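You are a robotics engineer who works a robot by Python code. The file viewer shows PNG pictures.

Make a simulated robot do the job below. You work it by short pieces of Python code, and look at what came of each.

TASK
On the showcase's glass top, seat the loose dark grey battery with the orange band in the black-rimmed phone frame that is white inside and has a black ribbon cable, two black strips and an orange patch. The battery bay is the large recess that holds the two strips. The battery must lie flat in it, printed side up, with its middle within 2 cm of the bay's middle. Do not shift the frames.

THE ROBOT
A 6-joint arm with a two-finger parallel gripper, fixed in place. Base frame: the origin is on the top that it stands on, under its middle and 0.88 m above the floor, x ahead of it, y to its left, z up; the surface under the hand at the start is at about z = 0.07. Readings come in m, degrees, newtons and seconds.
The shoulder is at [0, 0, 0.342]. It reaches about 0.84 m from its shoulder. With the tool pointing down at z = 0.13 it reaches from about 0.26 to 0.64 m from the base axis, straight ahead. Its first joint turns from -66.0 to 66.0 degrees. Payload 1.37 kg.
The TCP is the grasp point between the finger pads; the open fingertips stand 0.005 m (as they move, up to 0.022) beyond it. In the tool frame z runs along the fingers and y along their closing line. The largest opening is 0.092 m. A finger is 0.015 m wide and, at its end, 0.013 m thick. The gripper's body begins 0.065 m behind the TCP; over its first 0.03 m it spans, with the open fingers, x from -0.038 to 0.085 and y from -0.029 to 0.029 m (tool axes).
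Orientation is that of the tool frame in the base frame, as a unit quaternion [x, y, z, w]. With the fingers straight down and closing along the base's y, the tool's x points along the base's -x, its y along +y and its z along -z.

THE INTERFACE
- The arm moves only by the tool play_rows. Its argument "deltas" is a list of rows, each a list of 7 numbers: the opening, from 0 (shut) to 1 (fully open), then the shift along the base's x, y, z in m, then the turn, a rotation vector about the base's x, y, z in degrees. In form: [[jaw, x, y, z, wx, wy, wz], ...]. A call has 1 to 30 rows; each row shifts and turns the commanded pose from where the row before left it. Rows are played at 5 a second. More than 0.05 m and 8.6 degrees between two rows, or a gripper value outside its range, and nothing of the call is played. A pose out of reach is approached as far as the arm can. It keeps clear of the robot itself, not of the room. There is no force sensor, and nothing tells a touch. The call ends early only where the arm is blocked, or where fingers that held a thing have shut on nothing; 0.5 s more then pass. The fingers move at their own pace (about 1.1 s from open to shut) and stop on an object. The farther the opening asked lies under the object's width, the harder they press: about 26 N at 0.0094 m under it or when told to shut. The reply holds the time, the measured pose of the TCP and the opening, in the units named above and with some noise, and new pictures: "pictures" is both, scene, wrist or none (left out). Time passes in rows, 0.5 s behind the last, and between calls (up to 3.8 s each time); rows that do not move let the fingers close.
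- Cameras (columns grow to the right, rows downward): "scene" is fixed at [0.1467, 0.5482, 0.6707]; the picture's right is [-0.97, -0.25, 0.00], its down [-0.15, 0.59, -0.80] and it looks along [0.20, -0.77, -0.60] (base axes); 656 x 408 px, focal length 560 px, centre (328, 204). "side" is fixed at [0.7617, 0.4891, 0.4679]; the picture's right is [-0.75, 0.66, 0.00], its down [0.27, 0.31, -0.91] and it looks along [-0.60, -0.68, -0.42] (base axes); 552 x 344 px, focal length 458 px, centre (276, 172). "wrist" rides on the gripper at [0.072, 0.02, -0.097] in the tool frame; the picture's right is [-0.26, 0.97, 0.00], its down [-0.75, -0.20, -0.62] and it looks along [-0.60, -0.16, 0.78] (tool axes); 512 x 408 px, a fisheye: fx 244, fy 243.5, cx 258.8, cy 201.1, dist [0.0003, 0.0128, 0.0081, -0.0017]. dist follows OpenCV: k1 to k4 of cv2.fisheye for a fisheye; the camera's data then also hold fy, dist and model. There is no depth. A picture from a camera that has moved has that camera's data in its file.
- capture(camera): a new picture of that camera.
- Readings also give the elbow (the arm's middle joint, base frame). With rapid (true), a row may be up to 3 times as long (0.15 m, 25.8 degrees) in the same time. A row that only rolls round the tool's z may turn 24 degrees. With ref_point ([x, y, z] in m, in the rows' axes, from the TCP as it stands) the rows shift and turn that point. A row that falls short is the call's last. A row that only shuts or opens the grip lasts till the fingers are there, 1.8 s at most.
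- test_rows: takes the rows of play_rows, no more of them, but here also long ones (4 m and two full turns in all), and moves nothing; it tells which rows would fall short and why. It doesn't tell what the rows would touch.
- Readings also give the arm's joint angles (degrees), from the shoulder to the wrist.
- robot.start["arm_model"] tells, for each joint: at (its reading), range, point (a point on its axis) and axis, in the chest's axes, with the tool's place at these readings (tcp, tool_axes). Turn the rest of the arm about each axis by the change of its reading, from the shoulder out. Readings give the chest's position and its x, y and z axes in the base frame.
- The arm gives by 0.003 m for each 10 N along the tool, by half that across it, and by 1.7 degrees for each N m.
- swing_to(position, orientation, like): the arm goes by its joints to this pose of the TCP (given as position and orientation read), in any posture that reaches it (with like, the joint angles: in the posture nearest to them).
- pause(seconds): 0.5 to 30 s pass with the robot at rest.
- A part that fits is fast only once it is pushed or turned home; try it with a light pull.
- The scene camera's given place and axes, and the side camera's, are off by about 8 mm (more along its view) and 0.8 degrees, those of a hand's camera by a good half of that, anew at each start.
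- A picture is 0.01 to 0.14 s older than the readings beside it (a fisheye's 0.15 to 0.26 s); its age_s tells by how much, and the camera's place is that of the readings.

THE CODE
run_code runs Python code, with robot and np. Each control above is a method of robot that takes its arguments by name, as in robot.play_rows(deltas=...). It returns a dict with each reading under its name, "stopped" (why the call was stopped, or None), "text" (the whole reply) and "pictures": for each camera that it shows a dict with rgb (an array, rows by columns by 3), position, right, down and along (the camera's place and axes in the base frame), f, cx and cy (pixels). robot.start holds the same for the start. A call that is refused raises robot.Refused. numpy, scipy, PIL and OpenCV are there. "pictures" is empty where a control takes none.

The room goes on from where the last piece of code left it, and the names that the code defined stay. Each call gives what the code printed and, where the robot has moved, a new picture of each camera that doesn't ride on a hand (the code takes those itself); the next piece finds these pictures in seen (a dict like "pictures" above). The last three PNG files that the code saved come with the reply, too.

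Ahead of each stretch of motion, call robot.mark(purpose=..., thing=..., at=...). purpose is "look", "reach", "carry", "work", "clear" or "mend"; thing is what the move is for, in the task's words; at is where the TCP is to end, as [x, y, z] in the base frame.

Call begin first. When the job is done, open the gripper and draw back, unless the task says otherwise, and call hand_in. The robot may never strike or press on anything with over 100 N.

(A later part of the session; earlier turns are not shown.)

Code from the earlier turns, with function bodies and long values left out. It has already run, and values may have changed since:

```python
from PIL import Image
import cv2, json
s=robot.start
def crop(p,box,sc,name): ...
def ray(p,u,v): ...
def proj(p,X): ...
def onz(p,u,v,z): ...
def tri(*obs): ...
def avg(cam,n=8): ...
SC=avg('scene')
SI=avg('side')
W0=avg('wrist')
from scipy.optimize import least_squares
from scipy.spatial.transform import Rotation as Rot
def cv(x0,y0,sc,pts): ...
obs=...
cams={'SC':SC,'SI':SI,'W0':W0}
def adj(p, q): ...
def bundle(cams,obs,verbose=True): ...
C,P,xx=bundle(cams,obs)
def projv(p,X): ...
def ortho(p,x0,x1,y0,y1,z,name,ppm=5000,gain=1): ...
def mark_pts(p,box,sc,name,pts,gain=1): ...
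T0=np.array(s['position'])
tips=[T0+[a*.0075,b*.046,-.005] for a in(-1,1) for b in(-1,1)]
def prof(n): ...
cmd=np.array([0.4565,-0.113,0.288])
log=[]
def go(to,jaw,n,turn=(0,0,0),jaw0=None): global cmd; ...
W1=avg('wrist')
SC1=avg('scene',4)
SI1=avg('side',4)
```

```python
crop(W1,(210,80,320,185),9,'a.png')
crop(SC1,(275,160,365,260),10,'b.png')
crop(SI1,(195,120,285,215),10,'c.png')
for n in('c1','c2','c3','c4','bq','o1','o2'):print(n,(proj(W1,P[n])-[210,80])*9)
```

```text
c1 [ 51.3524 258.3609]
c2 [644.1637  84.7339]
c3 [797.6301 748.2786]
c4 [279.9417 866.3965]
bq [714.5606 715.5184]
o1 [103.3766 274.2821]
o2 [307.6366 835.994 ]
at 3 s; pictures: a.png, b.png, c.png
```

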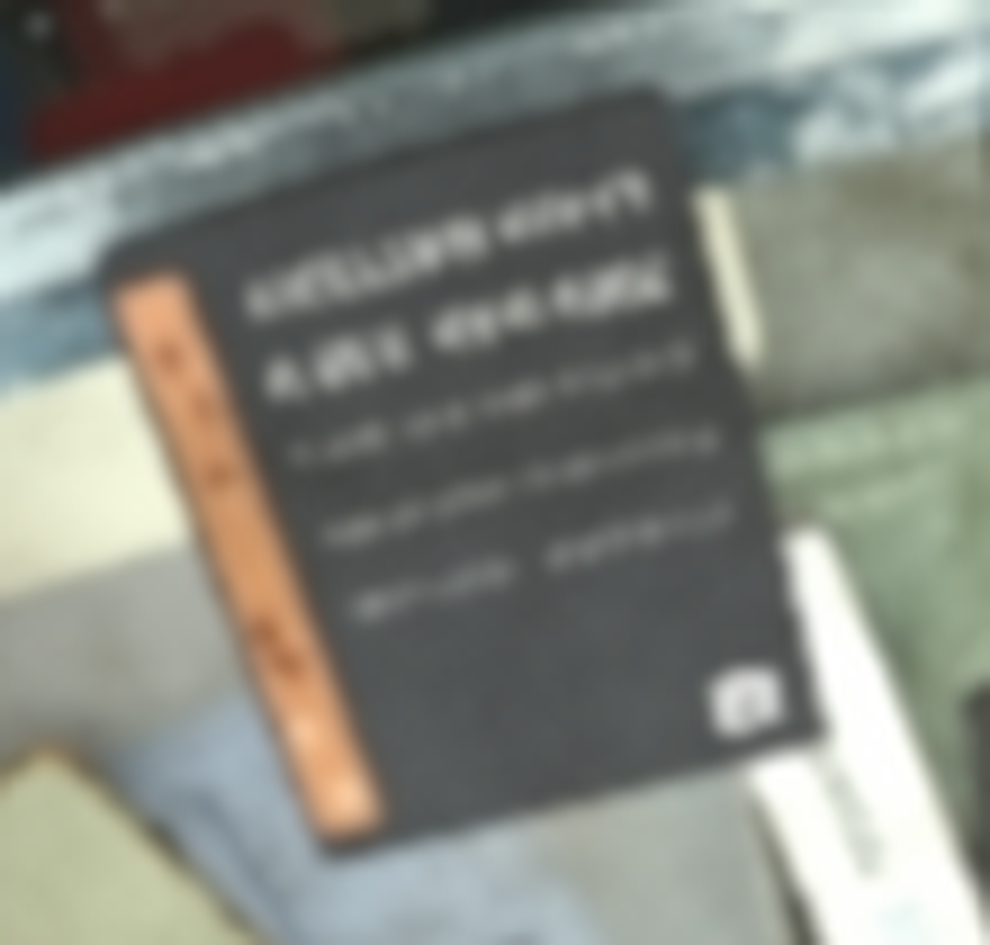

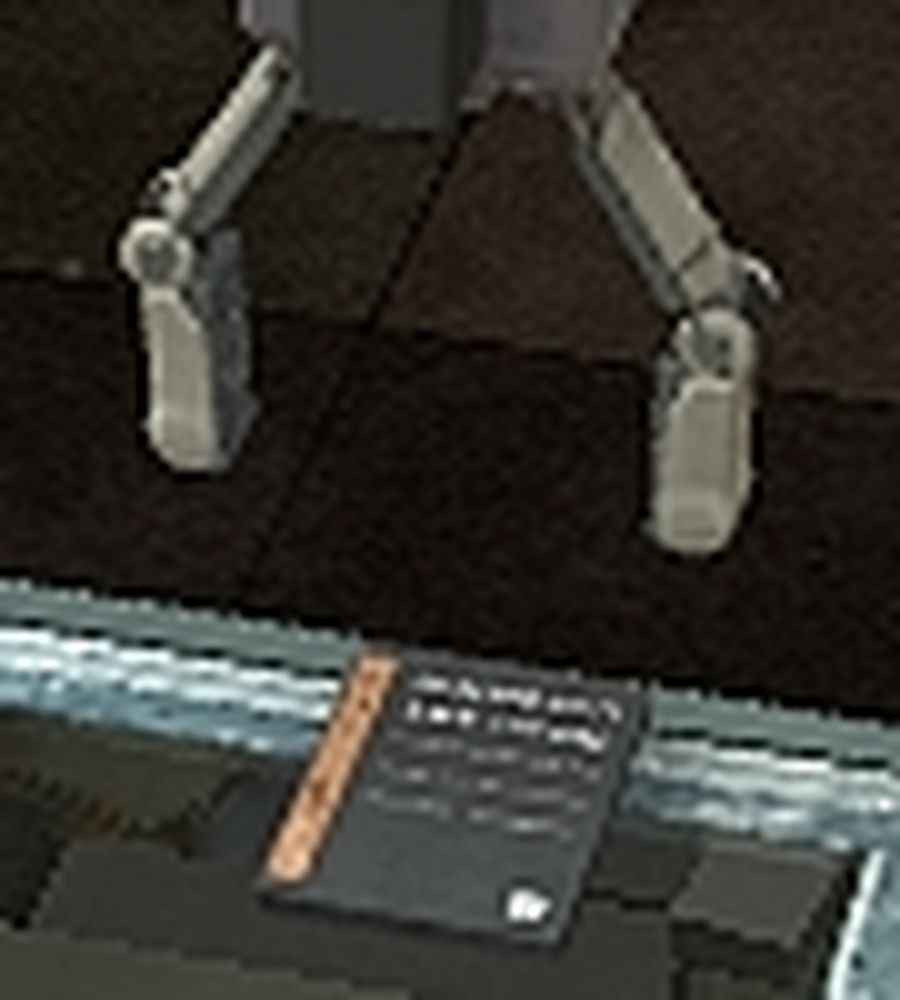

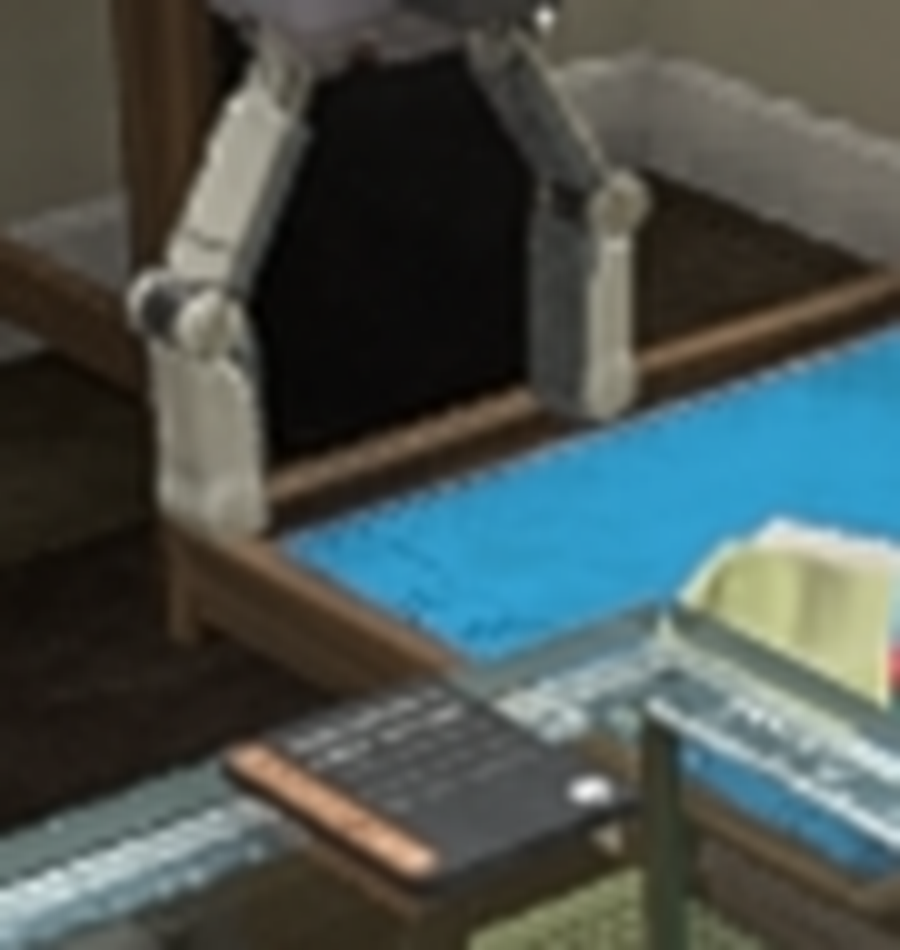

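```python
mark_pts(W1,(150,140,390,280),5,'a.png',[],1.3)
crop(W1,(120,180,310,310),6,'b.png')
crop(W0,(250,40,410,220),6,'c.png')
```

```text
at 3 s; pictures: a.png, b.png, c.png
```

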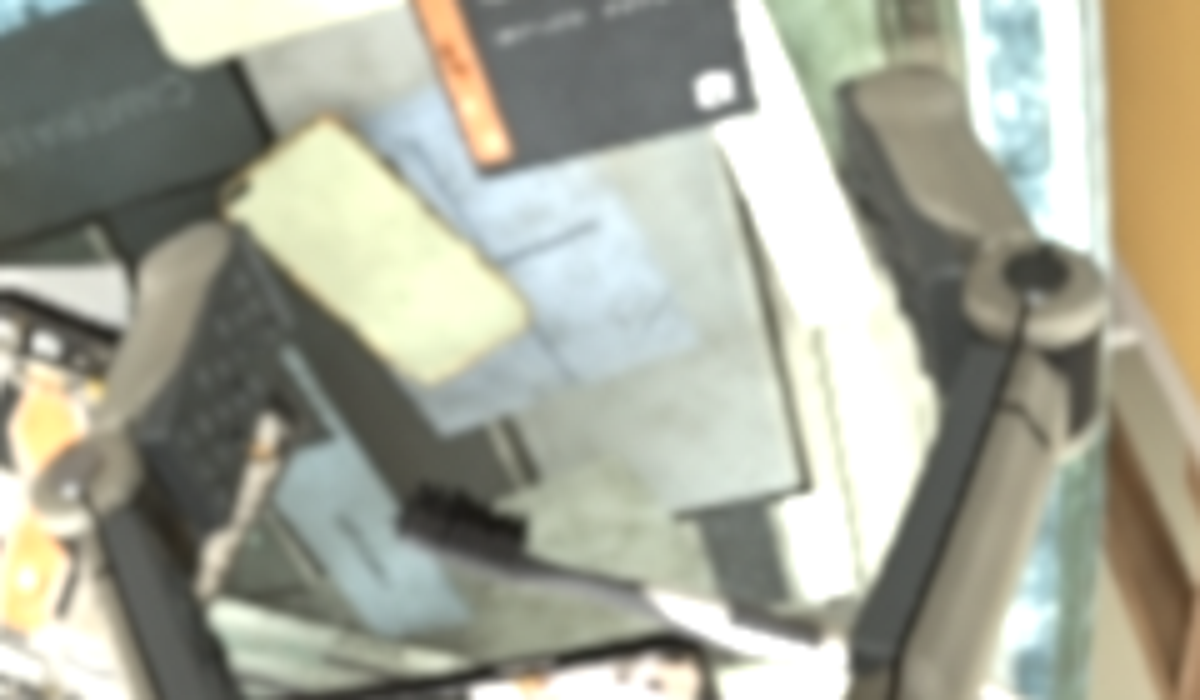

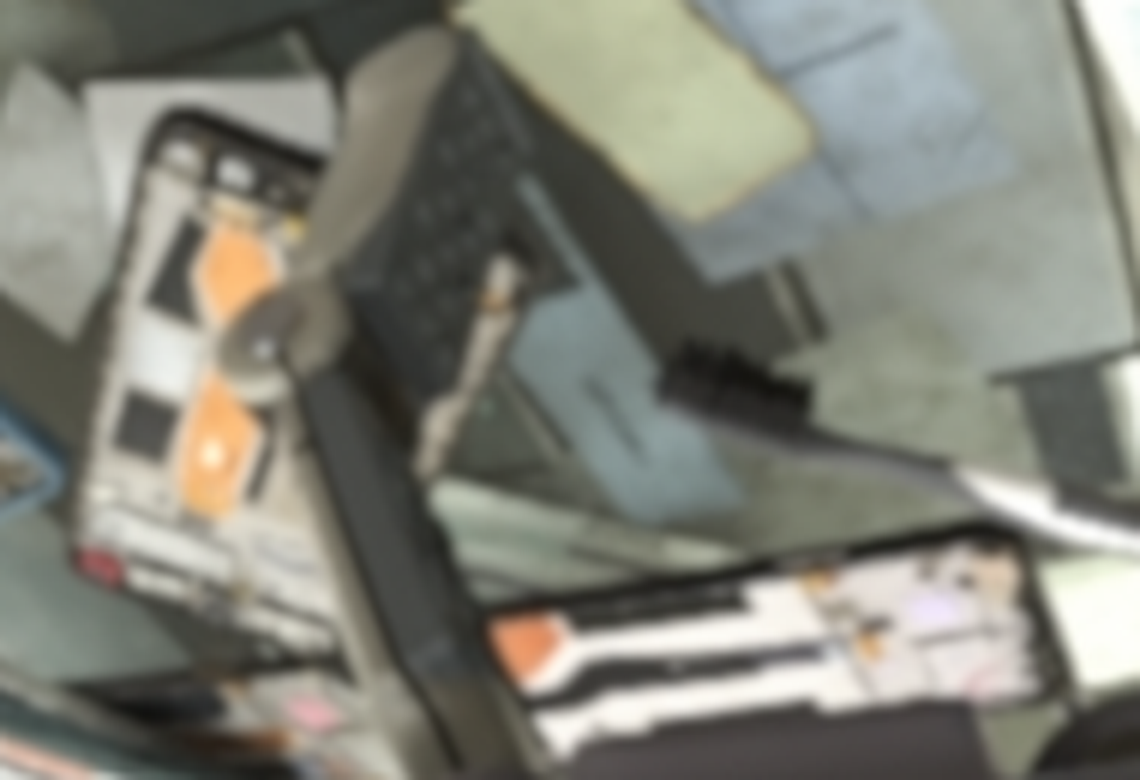

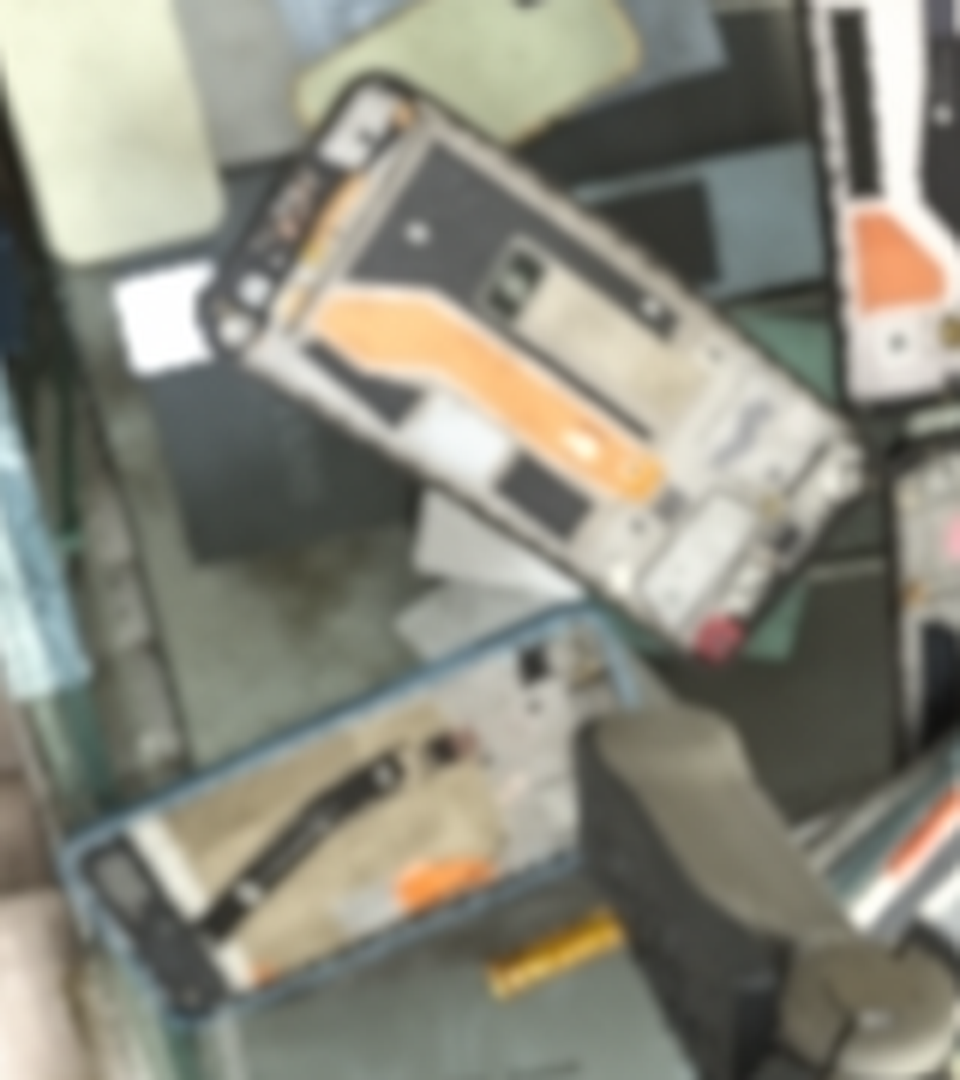

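```python
crop(SC,(115,195,265,305),8,'d.png')
crop(SI,(45,220,235,310),6,'e.png')
crop(W1,(20,170,150,300),8,'f.png')
```

```text
at 3 s; pictures: d.png, e.png, f.png
```

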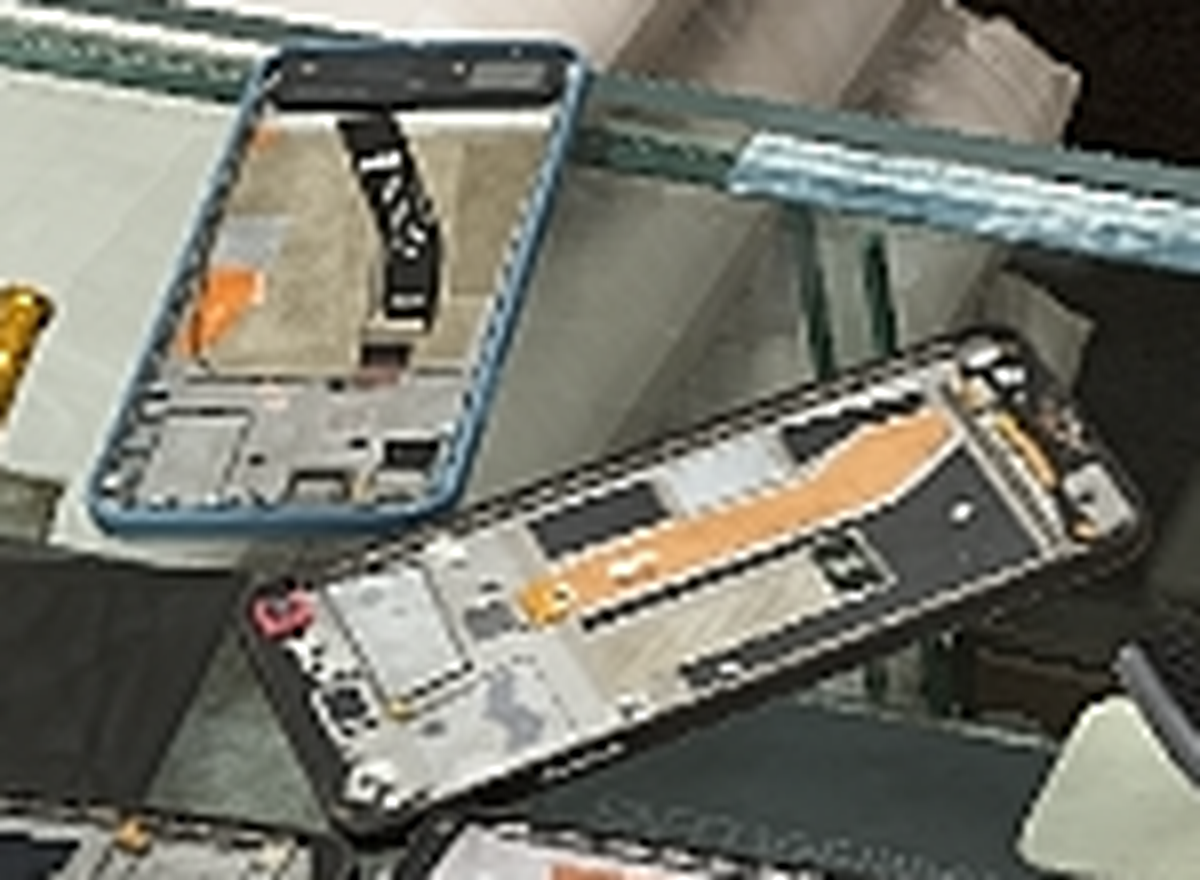

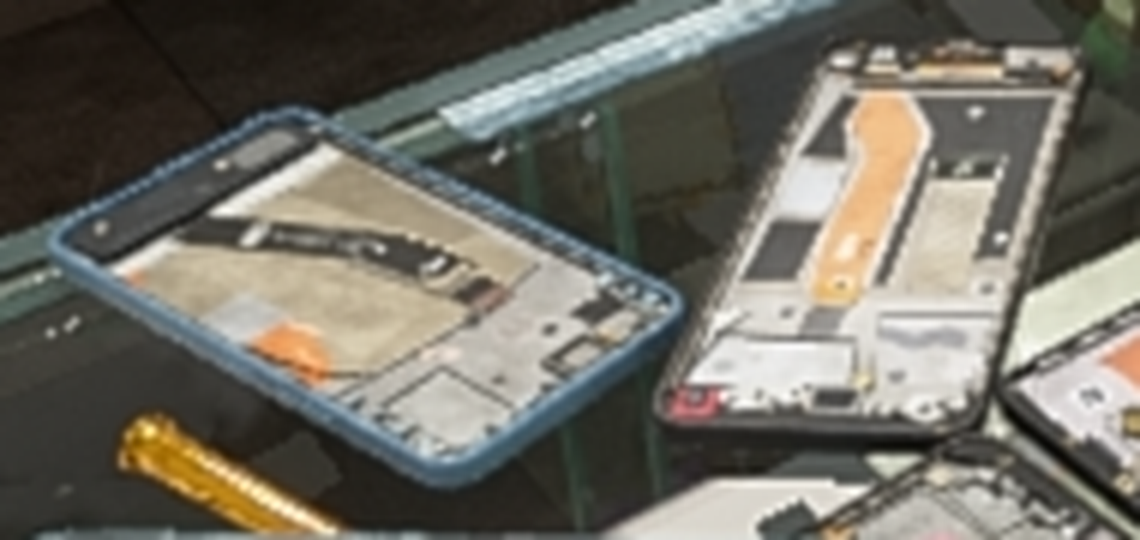

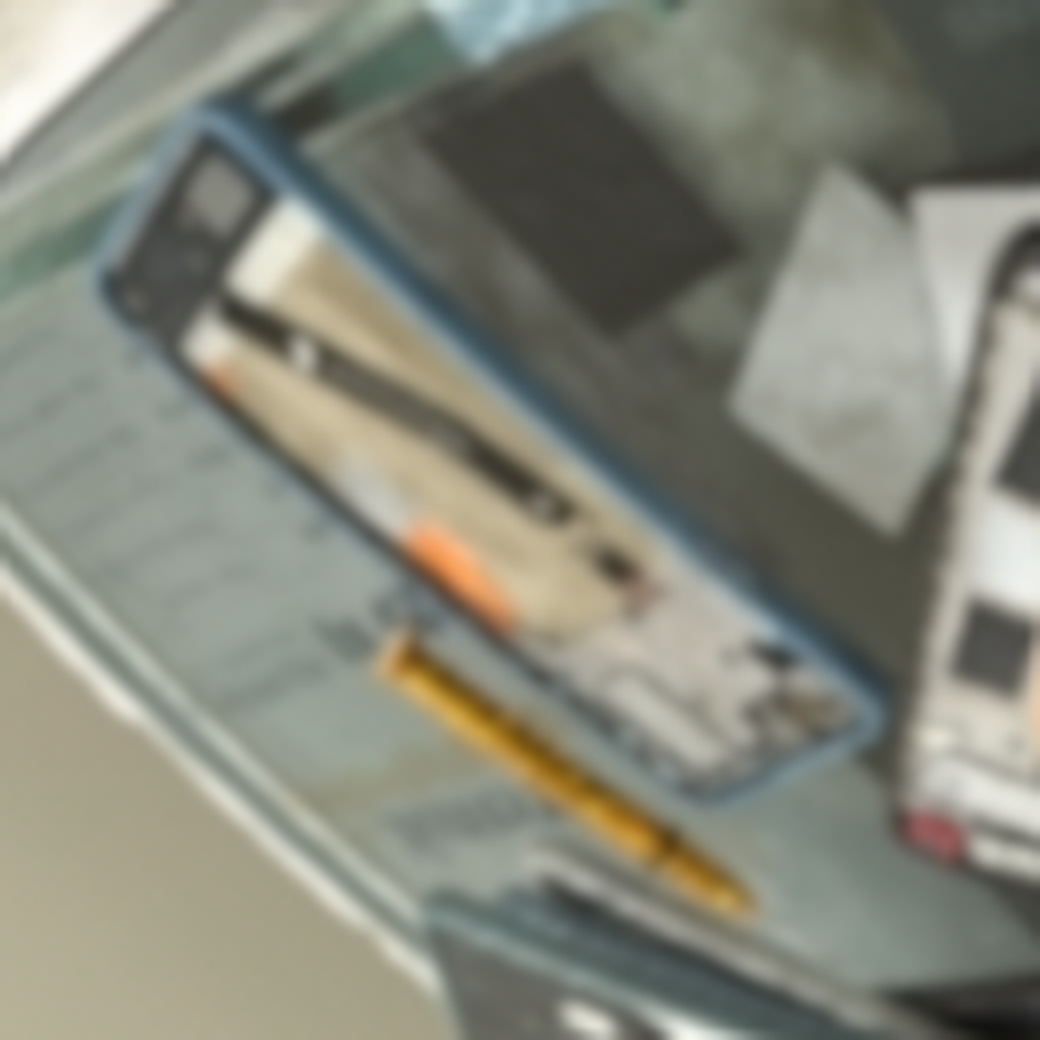

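```python
obs['SC'].update(cv(115,195,8,dict(wl=(631,568),blk=(597,520),red=(282,613),wd=(962,511),bw=(380,162),bg=(507,74),bk=(408,453),bc=(384,355))))
obs['SI'].update(cv(45,220,6,dict(wl=(847,247),blk=(781,250),red=(695,402),wd=(975,113),bw=(254,236),bg=(264,146),bk=(598,309),bc=(474,288))))
obs['W0'].update(cv(250,40,6,dict(wl=(579,441),blk=(543,496),red=(718,637),wd=(416,233),bw=(250,893),bg=(120,880),bk=(533,665),bc=(441,750))))
obs['W1']=cv(120,180,6,dict(wl=(212,453),blk=(146,424),red=(101,566),purple=(935,608),dot=(676,664),A3=(750,610)))
obs['W1'].update(cv(20,170,8,dict(bw=(303,355),bg=(216,190),bk=(773,657),bc=(616,565))))
obs['W1'].update(cv(210,80,9,dict(o1=(147,282),o2=(352,834),bq=(746,703),c3=(828,742),c4=(325,863))))
cams['W1']=W1
# tool pose from the wrist camera's given pose
Rs=Rot.from_quat(s['orientation']).as_matrix();w=s['pictures']['wrist']
tc=Rs.T@(w['position']-s['position']);Rc=Rs.T@np.array([w['right'],w['down'],w['along']]).T
print(tc,Rc.T)
def toolpose(p):
    R=np.array([p['right'],p['down'],p['along']]).T@Rc.T;return p['position']-R@tc,R
for c in('W0','W1'):print(toolpose(cams[c]))
# finger observations: (state, camera, kind, sx, sy, u, v)
def fo(st,c,x0,y0,sc,L):return [(st,c,k,a,b,x0+u/sc,y0+v/sc) for k,a,b,u,v in L]
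F=fo('W0','W0',120,140,4,[('tip',1,1,905,87),('tip',-1,1,910,170),('tip',1,-1,222,241),('tip',-1,-1,267,314),('pin',1,1,1102,267),('pin',1,-1,65,464)])
F+=fo('W0','SC',195,60,10,[('pin',1,1,308,468),('tip',1,-1,598,394),('tip',-1,-1,505,385)])
F+=fo('W0','SI',125,45,10,[('pin',-1,1,520,322),('tip',1,-1,297,445),('tip',-1,-1,208,463)])
F+=fo('W1','W1',150,140,5,[('tip',1,1,840,87),('tip',-1,1,842,175),('tip',1,-1,238,222),('tip',-1,-1,297,320),('pin',1,1,1035,272),('pin',1,-1,72,478)])
F+=fo('W1','SC',275,160,10,[('pin',-1,-1,155,257),('pin',-1,1,712,345),('tip',-1,-1,224,472),('tip',-1,1,650,545)])
F+=fo('W1','SI',195,120,10,[('pin',-1,-1,210,324),('pin',-1,1,621,206),('tip',-1,1,588,418),('tip',1,1,535,390),('tip',-1,-1,270,528)])
widths={'W0':.0919,'W1':.0662}
def bundle2(show=None):
    ns=[n for n in dict.fromkeys(sum([list(o) for o in obs.values()],[])) if sum(n in obs[c] for c in cams)>=2]
    X0=np.array([tri(*[(cams[c],*obs[c][n]) for c in cams if n in obs[c]])[0] for n in ns])
    ws=[c for c in cams if c[0]=='W'];n0=18+6*len(ws);nf=5+len(ws)
    TP={c:toolpose(cams[c]) for c in ws}
    def mk(x):
        C={'SC':adj(cams['SC'],x[:6]),'SI':adj(cams['SI'],x[6:12])};T={}
        for i,c in enumerate(ws):
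            q=x[18+6*i:24+6*i];t=TP[c][0]+q[:3];R=Rot.from_rotvec(q[3:]).as_matrix()@TP[c][1];T[c]=(t,R)
            p=dict(cams[c]);p['position']=t+R@tc;p['right'],p['down'],p['along']=(R@Rc).T
            C[c]=adj(p,x[12:18])
        return C,T
    sig=np.r_[[.005,.005,.008],[np.radians(.5)]*3,[.005,.005,.008],[np.radians(.5)]*3,[.003,.003,.004],[np.radians(.3)]*3,np.tile([.0005]*3+[np.radians(.12)]*3,len(ws))]
    def f(x):
        C,T=mk(x);g=x[n0:n0+nf];X=x[n0+nf:].reshape(-1,3);r=[x[:n0]/sig]
        for c in C:
            for n,uv in obs[c].items():
                if n in ns: r.append((proj(C[c],X[ns.index(n)])-uv)/0.4)
        for st,c,k,a,b,u,v in F:
            z=g[5+ws.index(st)];h=widths[st]/2
            l=[a*g[0],b*(h+g[1]),z] if k=='tip' else [a*g[2],b*(h+g[3]),z-g[4]]
            r.append((proj(C[c],T[st][0]+T[st][1]@l)-[u,v])/(1.0 if c[0]=='W' else .7))
        return np.concatenate(r)
    r=least_squares(f,np.r_[np.zeros(n0),.007,0,.009,.01,.035,[.012]*len(ws),X0.ravel()],x_scale=0.01,loss='soft_l1',f_scale=2)
    sd=np.sqrt(np.diag(np.linalg.inv(r.jac.T@r.jac)))
    P=dict(zip(ns,r.x[n0+nf:].reshape(-1,3)))
    print('cost',r.cost,len(r.fun),r.x[:n0].reshape(-1,6));print('finger',r.x[n0:n0+nf],sd[n0:n0+nf]);print(np.round(r.fun[-2*len(F):],1))
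    for i,n in enumerate(ns):
        if show is None or n in show:print(n,P[n],sd[n0+nf+3*i:n0+nf+3*i+3])
    return (*mk(r.x),P,r.x)
C,T,P,xx=bundle2()
```

```text
[ 0.0703  0.0187 -0.0969] [[-0.2614  0.9652  0.0021]
 [-0.7521 -0.2022 -0.6272]
 [-0.605  -0.1656  0.7789]]
(array([ 0.4561, -0.1125,  0.2878]), array([[-1.    ,  0.    ,  0.0001],
       [-0.    ,  0.9999,  0.002 ],
       [ 0.0001,  0.002 , -1.    ]]))
(array([ 0.3357, -0.1148,  0.1504]), array([[-0.0022, -1.    ,  0.0044],
       [-1.    ,  0.0022, -0.0009],
       [ 0.0009, -0.0043, -1.0001]]))
cost 58.90565015863091 276 [[-0.0019  0.0009 -0.0018 -0.0048 -0.0061 -0.0043]
 [ 0.0057  0.0033 -0.006  -0.007  -0.0146 -0.0007]
 [ 0.0011 -0.0019 -0.005   0.0026 -0.0078  0.005 ]
 [-0.0005 -0.0008  0.0001 -0.0019  0.0013  0.009 ]
 [ 0.0005  0.0006 -0.0001  0.0006  0.0003 -0.0112]]
finger [0.0071 0.0016 0.0092 0.0106 0.0408 0.0048 0.0158] [0.0003 0.0003 0.0005 0.0004 0.0006 0.0032 0.0032]
[-0.  -0.2  0.4  1.3  0.5  0.2 -0.  -0.2  1.  -0.5  0.9 -0.4  0.3 -0.
 -0.5 -0.  -0.  -0.2 -0.4 -0.4 -0.1  0.3  0.6  0.  -0.1 -1.2  2.8  2.4
  1.9 -0.3 -0.7 -1.7  0.2  1.   0.6 -1.  -0.8 -0.8 -0.7 -0.1 -0.9 -1.
 -0.3 -0.7 -0.6  0.  -0.  -0.3 -1.3  0.7 -0.5  1.3 -1.9 -0.1]
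A1 [0.4571 0.0699 0.0719] [0.001  0.0012 0.0032]
A2 [0.4125 0.0685 0.0723] [0.001  0.0012 0.0033]
A3 [0.4129 0.0778 0.0713] [0.001  0.0012 0.0032]
A4 [0.4574 0.0789 0.0717] [0.001  0.0012 0.0032]
B1 [0.4562 0.1211 0.0718] [0.0011 0.0014 0.0032]
B2 [0.4117 0.1185 0.0718] [0.0011 0.0013 0.0032]
B3 [0.4117 0.1279 0.0713] [0.0011 0.0014 0.0032]
B4 [0.4559 0.1297 0.0716] [0.0011 0.0014 0.0032]
dot [0.4388 0.0958 0.0719] [0.001  0.0013 0.0032]
screw [0.4709 0.1223 0.0718] [0.0011 0.0014 0.0032]
gold [0.4921 0.0967 0.073 ] [0.0011 0.0013 0.0032]
purple [0.3737 0.0875 0.0718] [0.001  0.0012 0.0032]
qr [0.4937 0.0812 0.0716] [0.0011 0.0013 0.0032]
o1 [ 0.355  -0.1416  0.0716] [0.0006 0.0006 0.0034]
o2 [ 0.3551 -0.084   0.0718] [0.0006 0.0007 0.0034]
bq [ 0.3157 -0.0879  0.0718] [0.0007 0.0008 0.0034]
c1 [ 0.359  -0.1437  0.0721] [0.0007 0.0008 0.0035]
c2 [ 0.3094 -0.1455  0.0714] [0.0009 0.0014 0.0036]
c3 [ 0.309  -0.0816  0.0714] [0.0007 0.0008 0.0034]
c4 [ 0.3587 -0.0814  0.0715] [0.0006 0.0007 0.0034]
wl [ 0.5064 -0.0031  0.0715] [0.0009 0.001  0.0033]
blk [ 0.5185 -0.0135  0.0708] [0.0009 0.001  0.0033]
red [0.5631 0.0281 0.0743] [0.0011 0.0012 0.0033]
wd [ 0.4509 -0.0334  0.0712] [0.0008 0.0009 0.0033]
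bw [ 0.613  -0.1028  0.0718] [0.0012 0.0011 0.0034]
bg [ 0.5983 -0.1353  0.0744] [0.0011 0.0011 0.0034]
bk [ 0.5629 -0.0206  0.0719] [0.001  0.0011 0.0033]
bc [ 0.5815 -0.0466  0.0718] [0.0011 0.0011 0.0033]
at 3 s; pictures: none, as the robot has not moved
```

```python
tc=np.array([.0718,.02,-.0968])
Rc=np.array([[-0.2614,0.9652,0],[-0.7521,-0.2037,-0.6268],[-0.605,-0.1638,0.7792]]).T
def bundle2(show=None,sp=.0007,sr=.25,fi=.004,ci=1.):
    ns=[n for n in dict.fromkeys(sum([list(o) for o in obs.values()],[])) if sum(n in obs[c] for c in cams)>=2]
    X0=np.array([tri(*[(cams[c],*obs[c][n]) for c in cams if n in obs[c]])[0] for n in ns])
    ws=[c for c in cams if c[0]=='W'];m=18+6*len(ws);n0=m+6;nf=5+len(ws)
    TP={c:toolpose(cams[c]) for c in ws}
    def mk(x):
        C={'SC':adj(cams['SC'],x[:6]),'SI':adj(cams['SI'],x[6:12])};T={}
        C['SC']['f']*=1+x[m];C['SI']['f']*=1+x[m+1]
        for i,c in enumerate(ws):
            q=x[18+6*i:24+6*i];t=TP[c][0]+q[:3];R=Rot.from_rotvec(q[3:]).as_matrix()@TP[c][1];T[c]=(t,R)
            p=dict(cams[c]);p['position']=t+R@tc;p['right'],p['down'],p['along']=(R@Rc).T
            p['f']*=1+x[m+2];p['fy']*=1+x[m+2];p['cx']+=x[m+3]*100;p['cy']+=x[m+4]*100
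            C[c]=adj(p,x[12:18])
        return C,T
    sig=np.r_[[.005,.005,.008],[np.radians(.5)]*3,[.005,.005,.008],[np.radians(.5)]*3,[.003,.003,.004],[np.radians(.3)]*3,np.tile([sp]*3+[np.radians(sr)]*3,len(ws)),[fi]*3,[ci/100]*3]
    def f(x):
        C,T=mk(x);g=x[n0:n0+nf];X=x[n0+nf:].reshape(-1,3);r=[x[:n0]/sig,[(g[5]-.005)/.0002]]
        for c in C:
            L=[n for n in obs[c] if n in ns]
            if L:
                u,v=projv(C[c],X[[ns.index(n) for n in L]]);r.append(((np.c_[u,v]-[obs[c][n] for n in L])/0.4).ravel())
        for st,c,k,a,b,u,v in F:
            z=g[5+ws.index(st)];h=widths[st]/2
            l=[a*g[0],b*(h+g[1]),z] if k=='tip' else [a*g[2],b*(h+g[3]),z-g[4]]
            r.append((proj(C[c],T[st][0]+T[st][1]@l)-[u,v])/(1.0 if c[0]=='W' else .7))
        return np.concatenate(r)
    r=least_squares(f,np.r_[np.zeros(n0),.007,0,.009,.01,.035,[.012]*len(ws),X0.ravel()],x_scale=0.01,loss='soft_l1',f_scale=2)
    sd=np.sqrt(np.diag(np.linalg.inv(r.jac.T@r.jac)))
    P=dict(zip(ns,r.x[n0+nf:].reshape(-1,3)))
    print('cost',r.cost,len(r.fun),r.x[:n0].reshape(-1,6));print('finger',r.x[n0:n0+nf],sd[n0:n0+nf])
    for i,n in enumerate(ns):
        if show is None or n in show:print(n,P[n],sd[n0+nf+3*i:n0+nf+3*i+3])
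    C,T=mk(r.x)
    for c in T:print(c,T[c][0],Rot.from_matrix(T[c][1]@np.diag([-1,1,-1])).as_euler('zyx',degrees=True))
    return C,T,P,r.x
sh=['o1','o2','bq','c3','c4','A1','A2','B3','B4']
C,T,P,xx=bundle2(sh,fi=.01,ci=3)
C,T,P,xx=bundle2(sh)
ortho(C['W1'],.29,.38,-.16,-.07,P['bq'][2],'a.png',10000)
```

```text
cost 40.08709049123449 283 [[-0.0054  0.0013  0.0007 -0.0042 -0.0036 -0.003 ]
 [ 0.0015  0.0044 -0.0054 -0.0061 -0.0104 -0.0001]
 [ 0.0008 -0.0001 -0.0031 -0.0018  0.0025  0.0067]
 [-0.0004  0.0001  0.      0.0018 -0.0006  0.006 ]
 [ 0.0003 -0.0002  0.      0.0009  0.0014 -0.0112]
 [-0.0022 -0.0031 -0.0021  0.0375  0.0181  0.    ]]
finger [0.0071 0.0015 0.009  0.0106 0.0406 0.005  0.0159] [0.0003 0.0004 0.0005 0.0005 0.0006 0.0002 0.0005]
A1 [0.4589 0.0694 0.0716] [0.0011 0.0014 0.0013]
A2 [0.4142 0.0681 0.072 ] [0.0011 0.0014 0.0013]
B3 [0.4135 0.1275 0.0711] [0.0012 0.0016 0.0013]
B4 [0.4579 0.1292 0.0714] [0.0013 0.0016 0.0013]
o1 [ 0.3561 -0.1413  0.072 ] [0.0008 0.0008 0.0012]
o2 [ 0.3564 -0.0839  0.072 ] [0.0008 0.0008 0.0012]
bq [ 0.317  -0.0876  0.072 ] [0.0009 0.0009 0.0012]
c3 [ 0.3104 -0.0813  0.0716] [0.0009 0.0009 0.0012]
c4 [ 0.36   -0.0813  0.0717] [0.0008 0.0008 0.0012]
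W0 [ 0.4572 -0.1139  0.2879] [ 0.3473 -0.0304  0.0885]
W1 [ 0.3375 -0.1136  0.1506] [89.2334 -0.2964 -0.0015]
cost 42.86475462583124 283 [[-0.005   0.0005 -0.0005 -0.0052 -0.0041 -0.0027]
 [ 0.0021  0.0035 -0.0066 -0.0072 -0.0111 -0.0007]
 [ 0.0002 -0.0004 -0.0035  0.0009 -0.0023  0.0063]
 [-0.0005  0.0001  0.      0.0005  0.0012  0.0063]
 [ 0.0004 -0.0002  0.      0.0006  0.0005 -0.0138]
 [-0.0008 -0.001  -0.0012  0.0159  0.0061 -0.    ]]
finger [0.0071 0.0016 0.0091 0.0106 0.0407 0.005  0.0159] [0.0002 0.0004 0.0005 0.0005 0.0006 0.0002 0.0005]
A1 [0.4588 0.0697 0.072 ] [0.0011 0.0013 0.0012]
A2 [0.4142 0.0684 0.0724] [0.0011 0.0013 0.0012]
B3 [0.4135 0.1278 0.0715] [0.0012 0.0015 0.0013]
B4 [0.4579 0.1295 0.0719] [0.0012 0.0015 0.0013]
o1 [ 0.3562 -0.1412  0.072 ] [0.0008 0.0007 0.0012]
o2 [ 0.3564 -0.0837  0.0721] [0.0008 0.0008 0.0011]
bq [ 0.3171 -0.0873  0.0721] [0.0009 0.0008 0.0011]
c3 [ 0.3105 -0.081   0.0717] [0.0009 0.0009 0.0011]
c4 [ 0.36   -0.0811  0.0718] [0.0008 0.0008 0.0011]
W0 [ 0.4571 -0.114   0.2879] [0.3645 0.0723 0.013 ]
W1 [ 0.3376 -0.1135  0.1506] [89.0828 -0.3492 -0.022 ]
at 3 s; pictures: a.png
```

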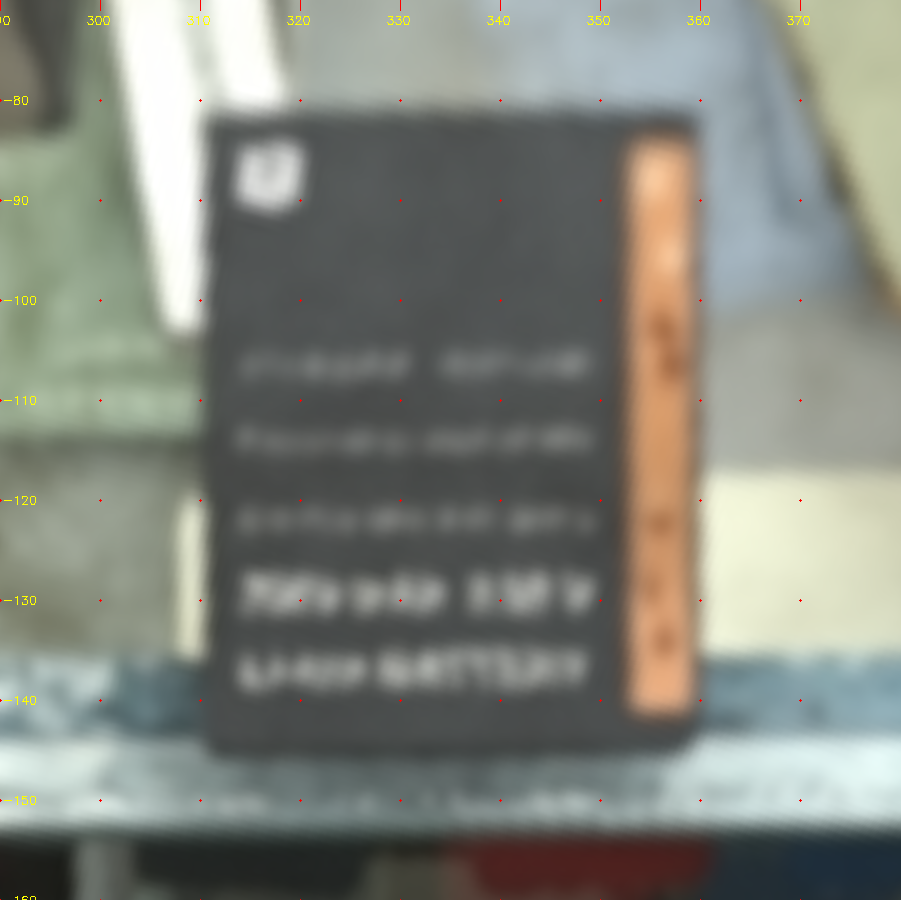

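```python
robot.mark(purpose='reach',thing='dark grey battery with the orange band',at=[0.335,-0.112,0.088])
r=go([0.335,-0.1115,0.097],0.64,7,(0,0,0.7),jaw0=.72)
W2=avg('wrist');SC2=avg('scene',4);SI2=avg('side',4)
print(toolpose(W2))
mark_pts(W2,(150,110,390,270),5,'a.png',[],1.3)
crop(SC2,(275,180,365,270),11,'b.png')
crop(SI2,(195,140,285,225),11,'c.png')
```

```text
time: 4.9
position: [0.3366, -0.1115, 0.0966]
orientation: [0.712, -0.702, 0.001, -0.001]
width: 0.0588
joint angles: [18.5, 46.8, 0.0, 124.7, 0.4, 8.3, -109.7]
elbow: [0.2688, -0.0862, 0.564]
joints allow a turn about the tool's z of: [280.0, -60.0]
chest position: [0.001, -0.0001, 0.3425]
chest axes: [[1.0, 0.0, 0.0], [0.0, 1.0, 0.0], [0.0, 0.0, 1.0]]
stopped None
(array([ 0.3363, -0.1127,  0.098 ]), array([[ 0.0134, -0.9999,  0.0023],
       [-1.    , -0.0132, -0.002 ],
       [ 0.002 , -0.0023, -1.    ]]))
at 5 s; pictures: scene, side, a.png, b.png, c.png
```

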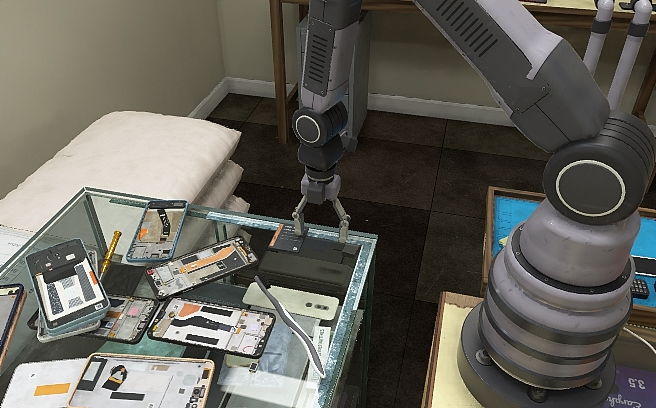

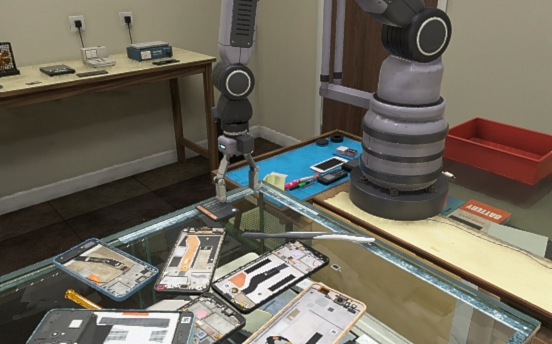

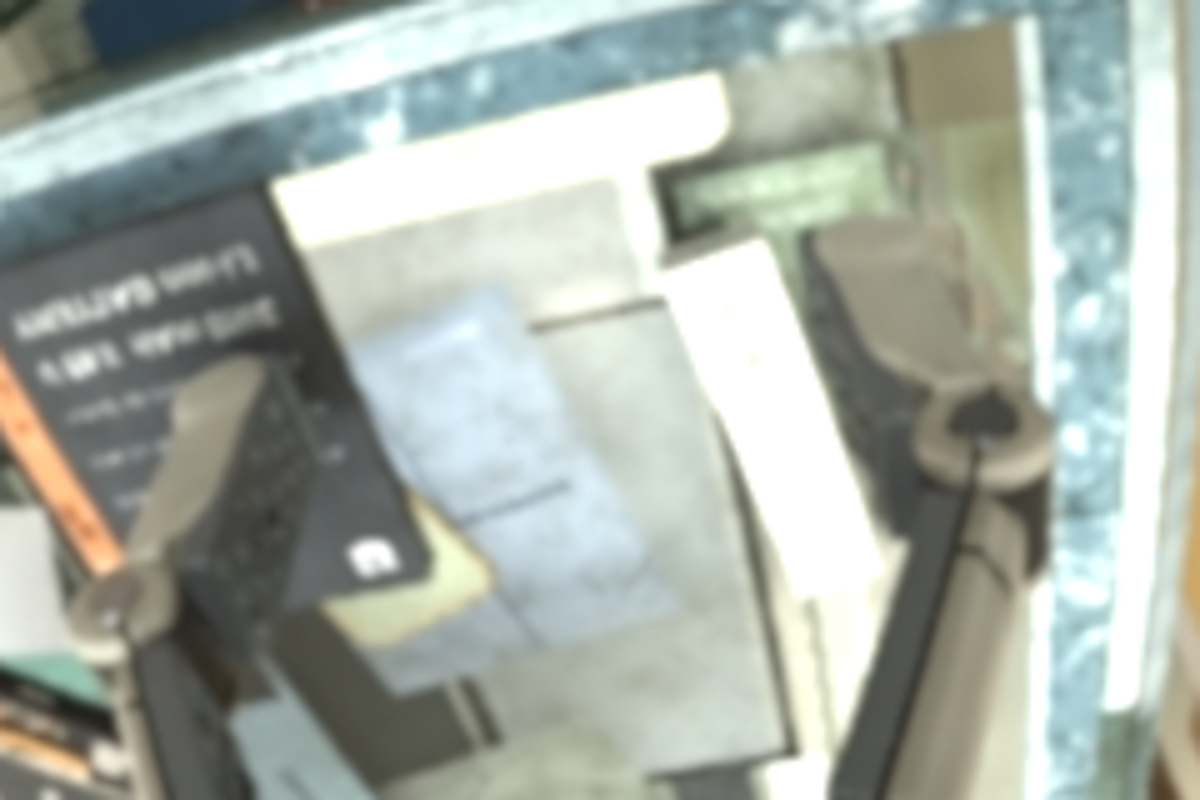

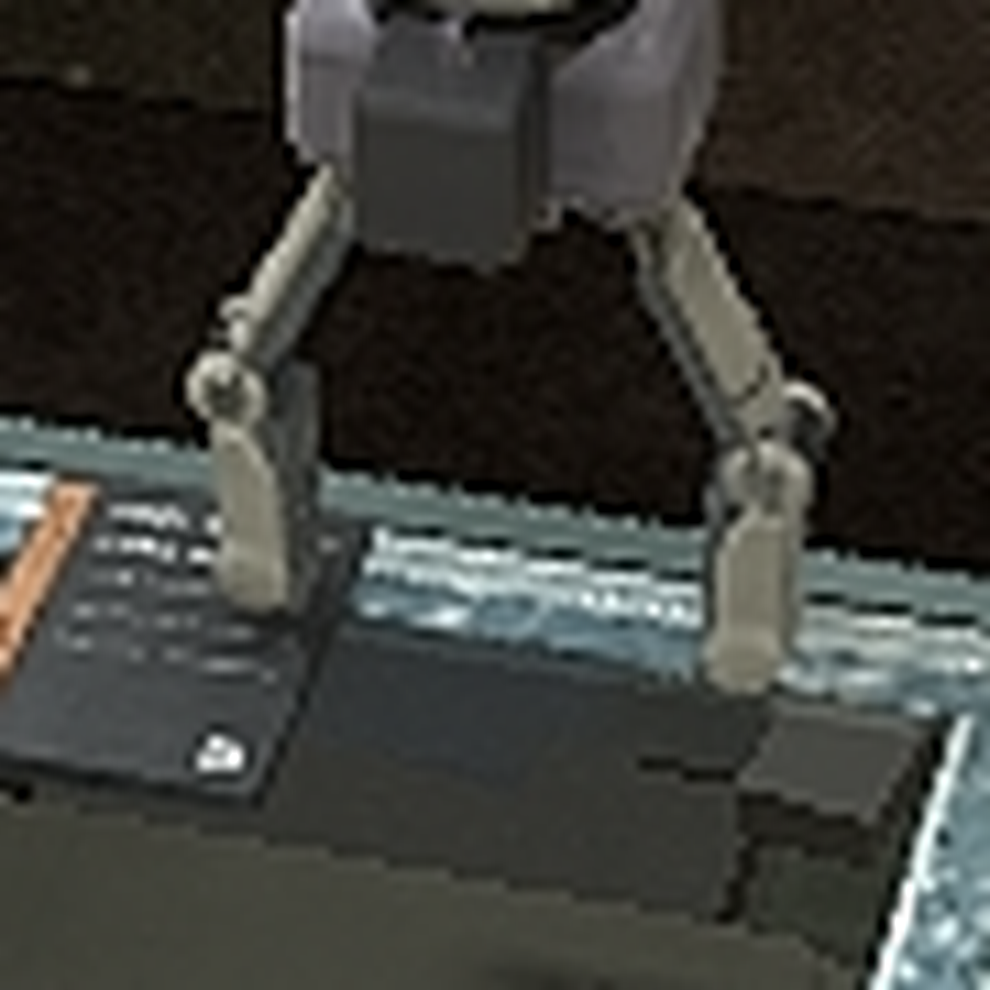

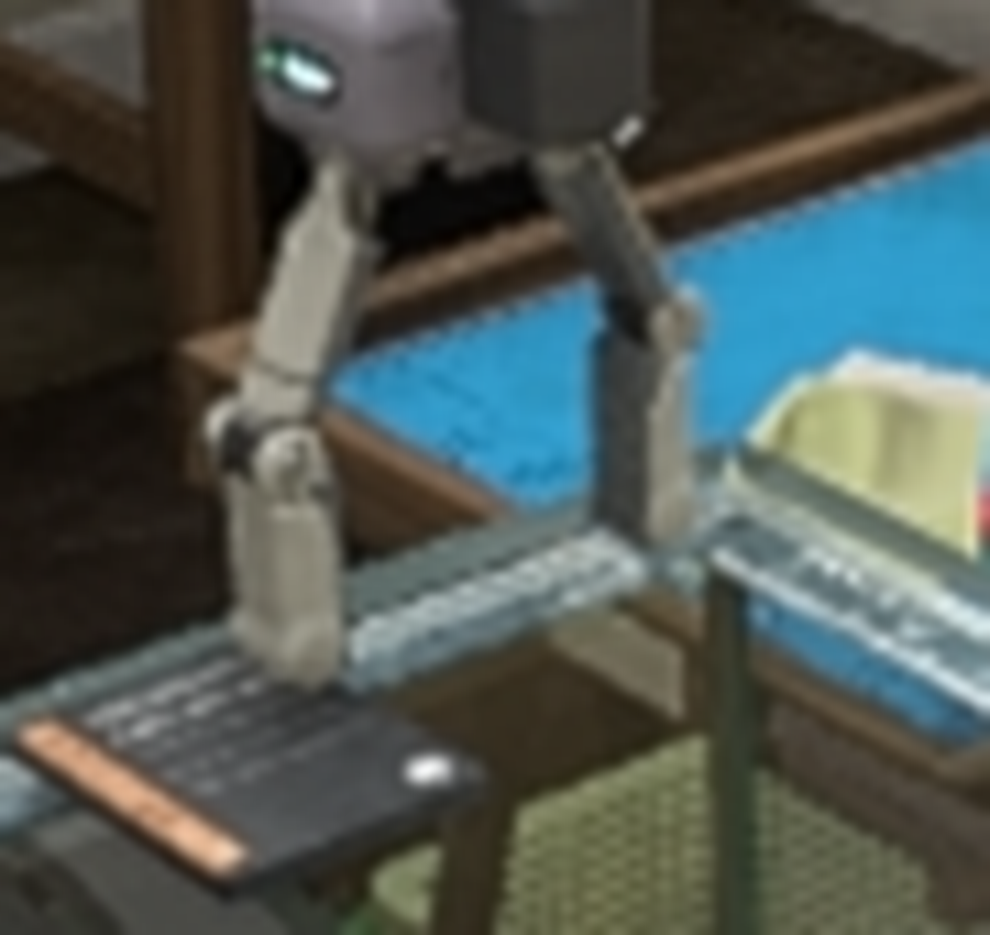

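```python
W2b=avg('wrist');SC2b=avg('scene');SI2b=avg('side')
crop(W2b,(0,0,512,408),2,'a.png')
mark_pts(W2b,(115,125,255,265),7,'b.png',[],1.3)
d=np.abs(SC2b['rgb']-SC['rgb']).sum(-1);d2=np.abs(SI2b['rgb']-SI['rgb']).sum(-1)
im=np.zeros((408,656+552));im[:,:656]=d;im[:344,656:]=d2
Image.fromarray(np.clip(im,0,255).astype(np.uint8)).save('c.png')
print(np.abs(W2b['rgb']-W2['rgb']).mean(),np.abs(W2b['rgb']-W2['rgb']).max())
```

```text
5.1485801148258785 13.75
at 5 s; pictures: a.png, b.png, c.png
```

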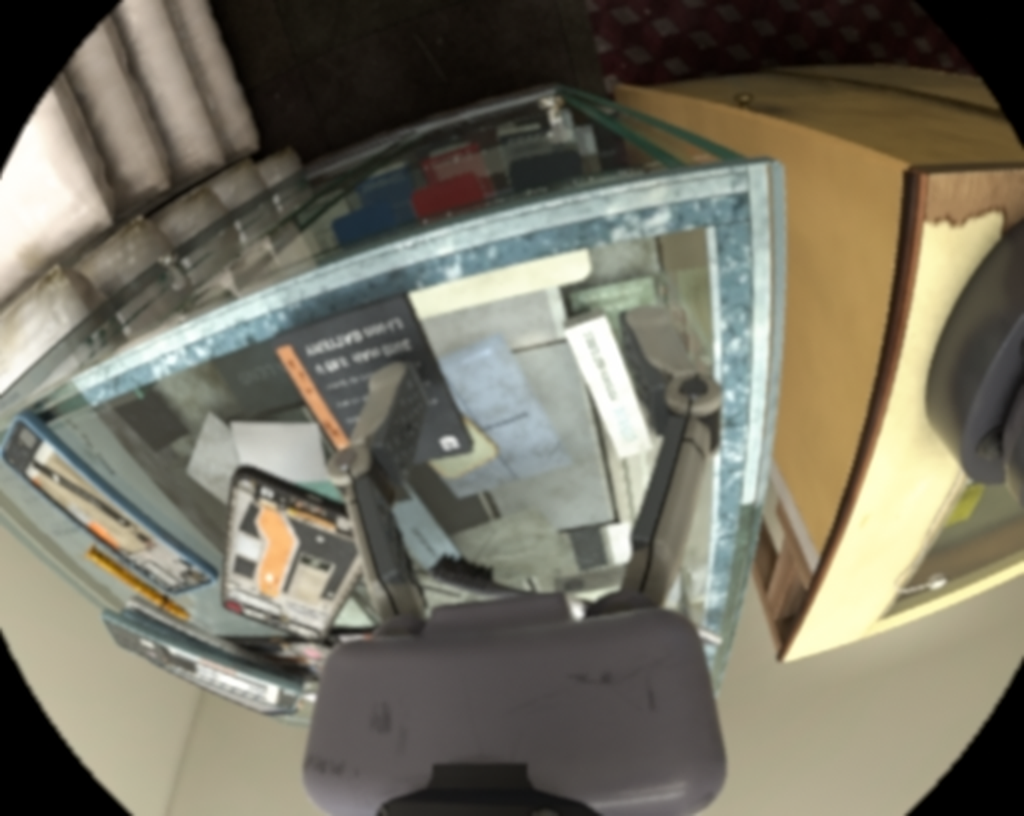

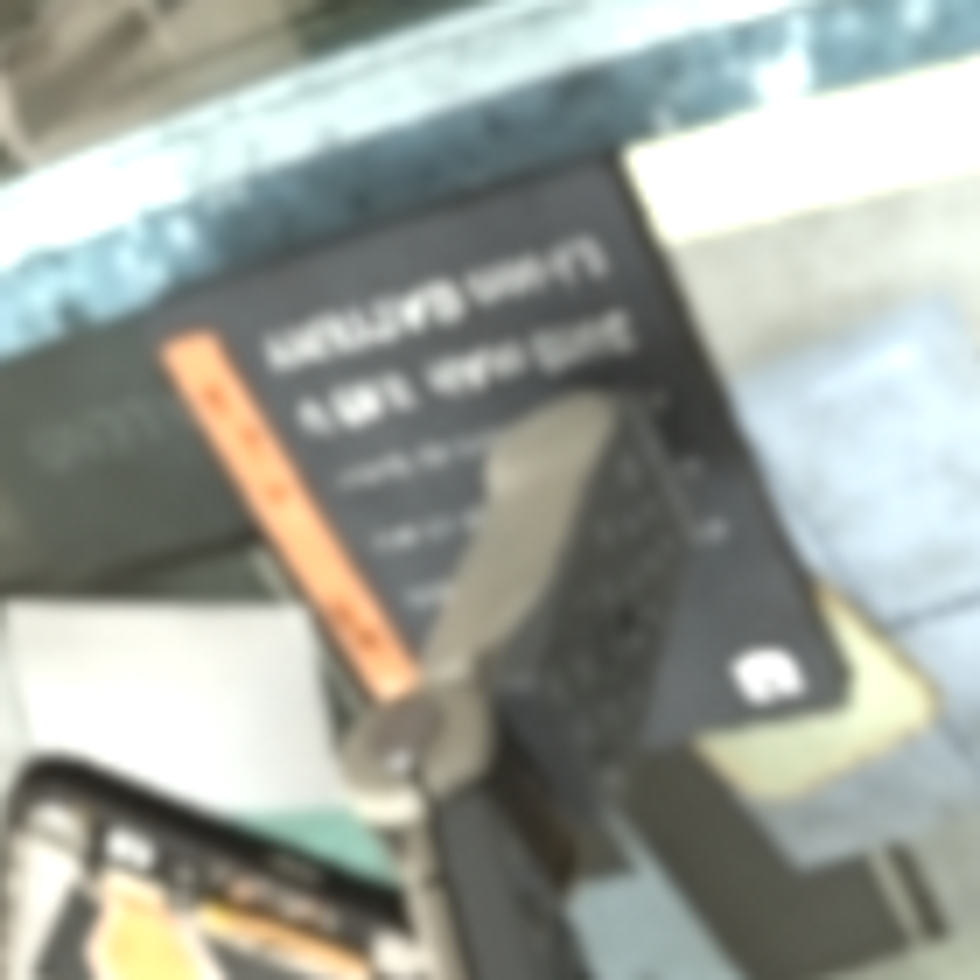

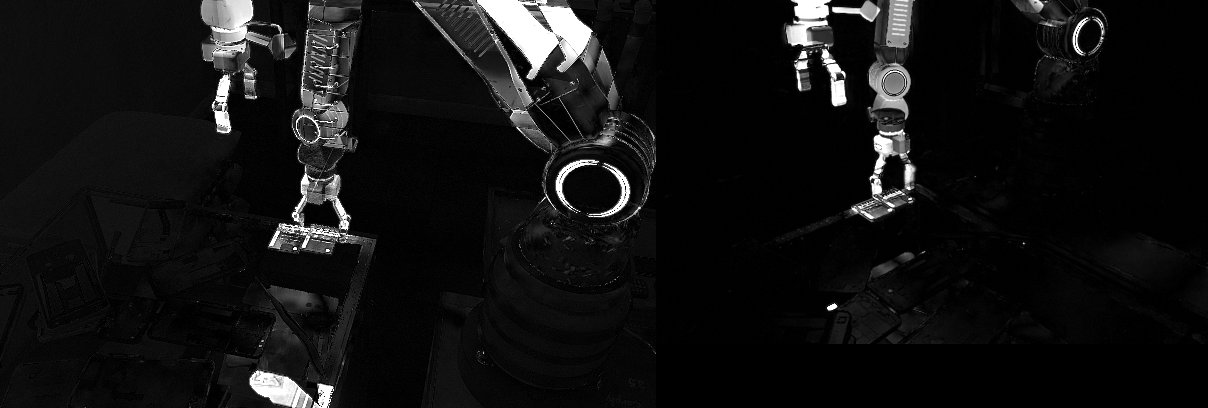

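```python
crop(SC2b,(255,210,319,266),16,'a.png')
crop(SI2b,(185,185,257,229),14,'b.png')
crop(W2b,(0,200,190,330),6,'c.png')
```

```text
at 5 s; pictures: a.png, b.png, c.png
```

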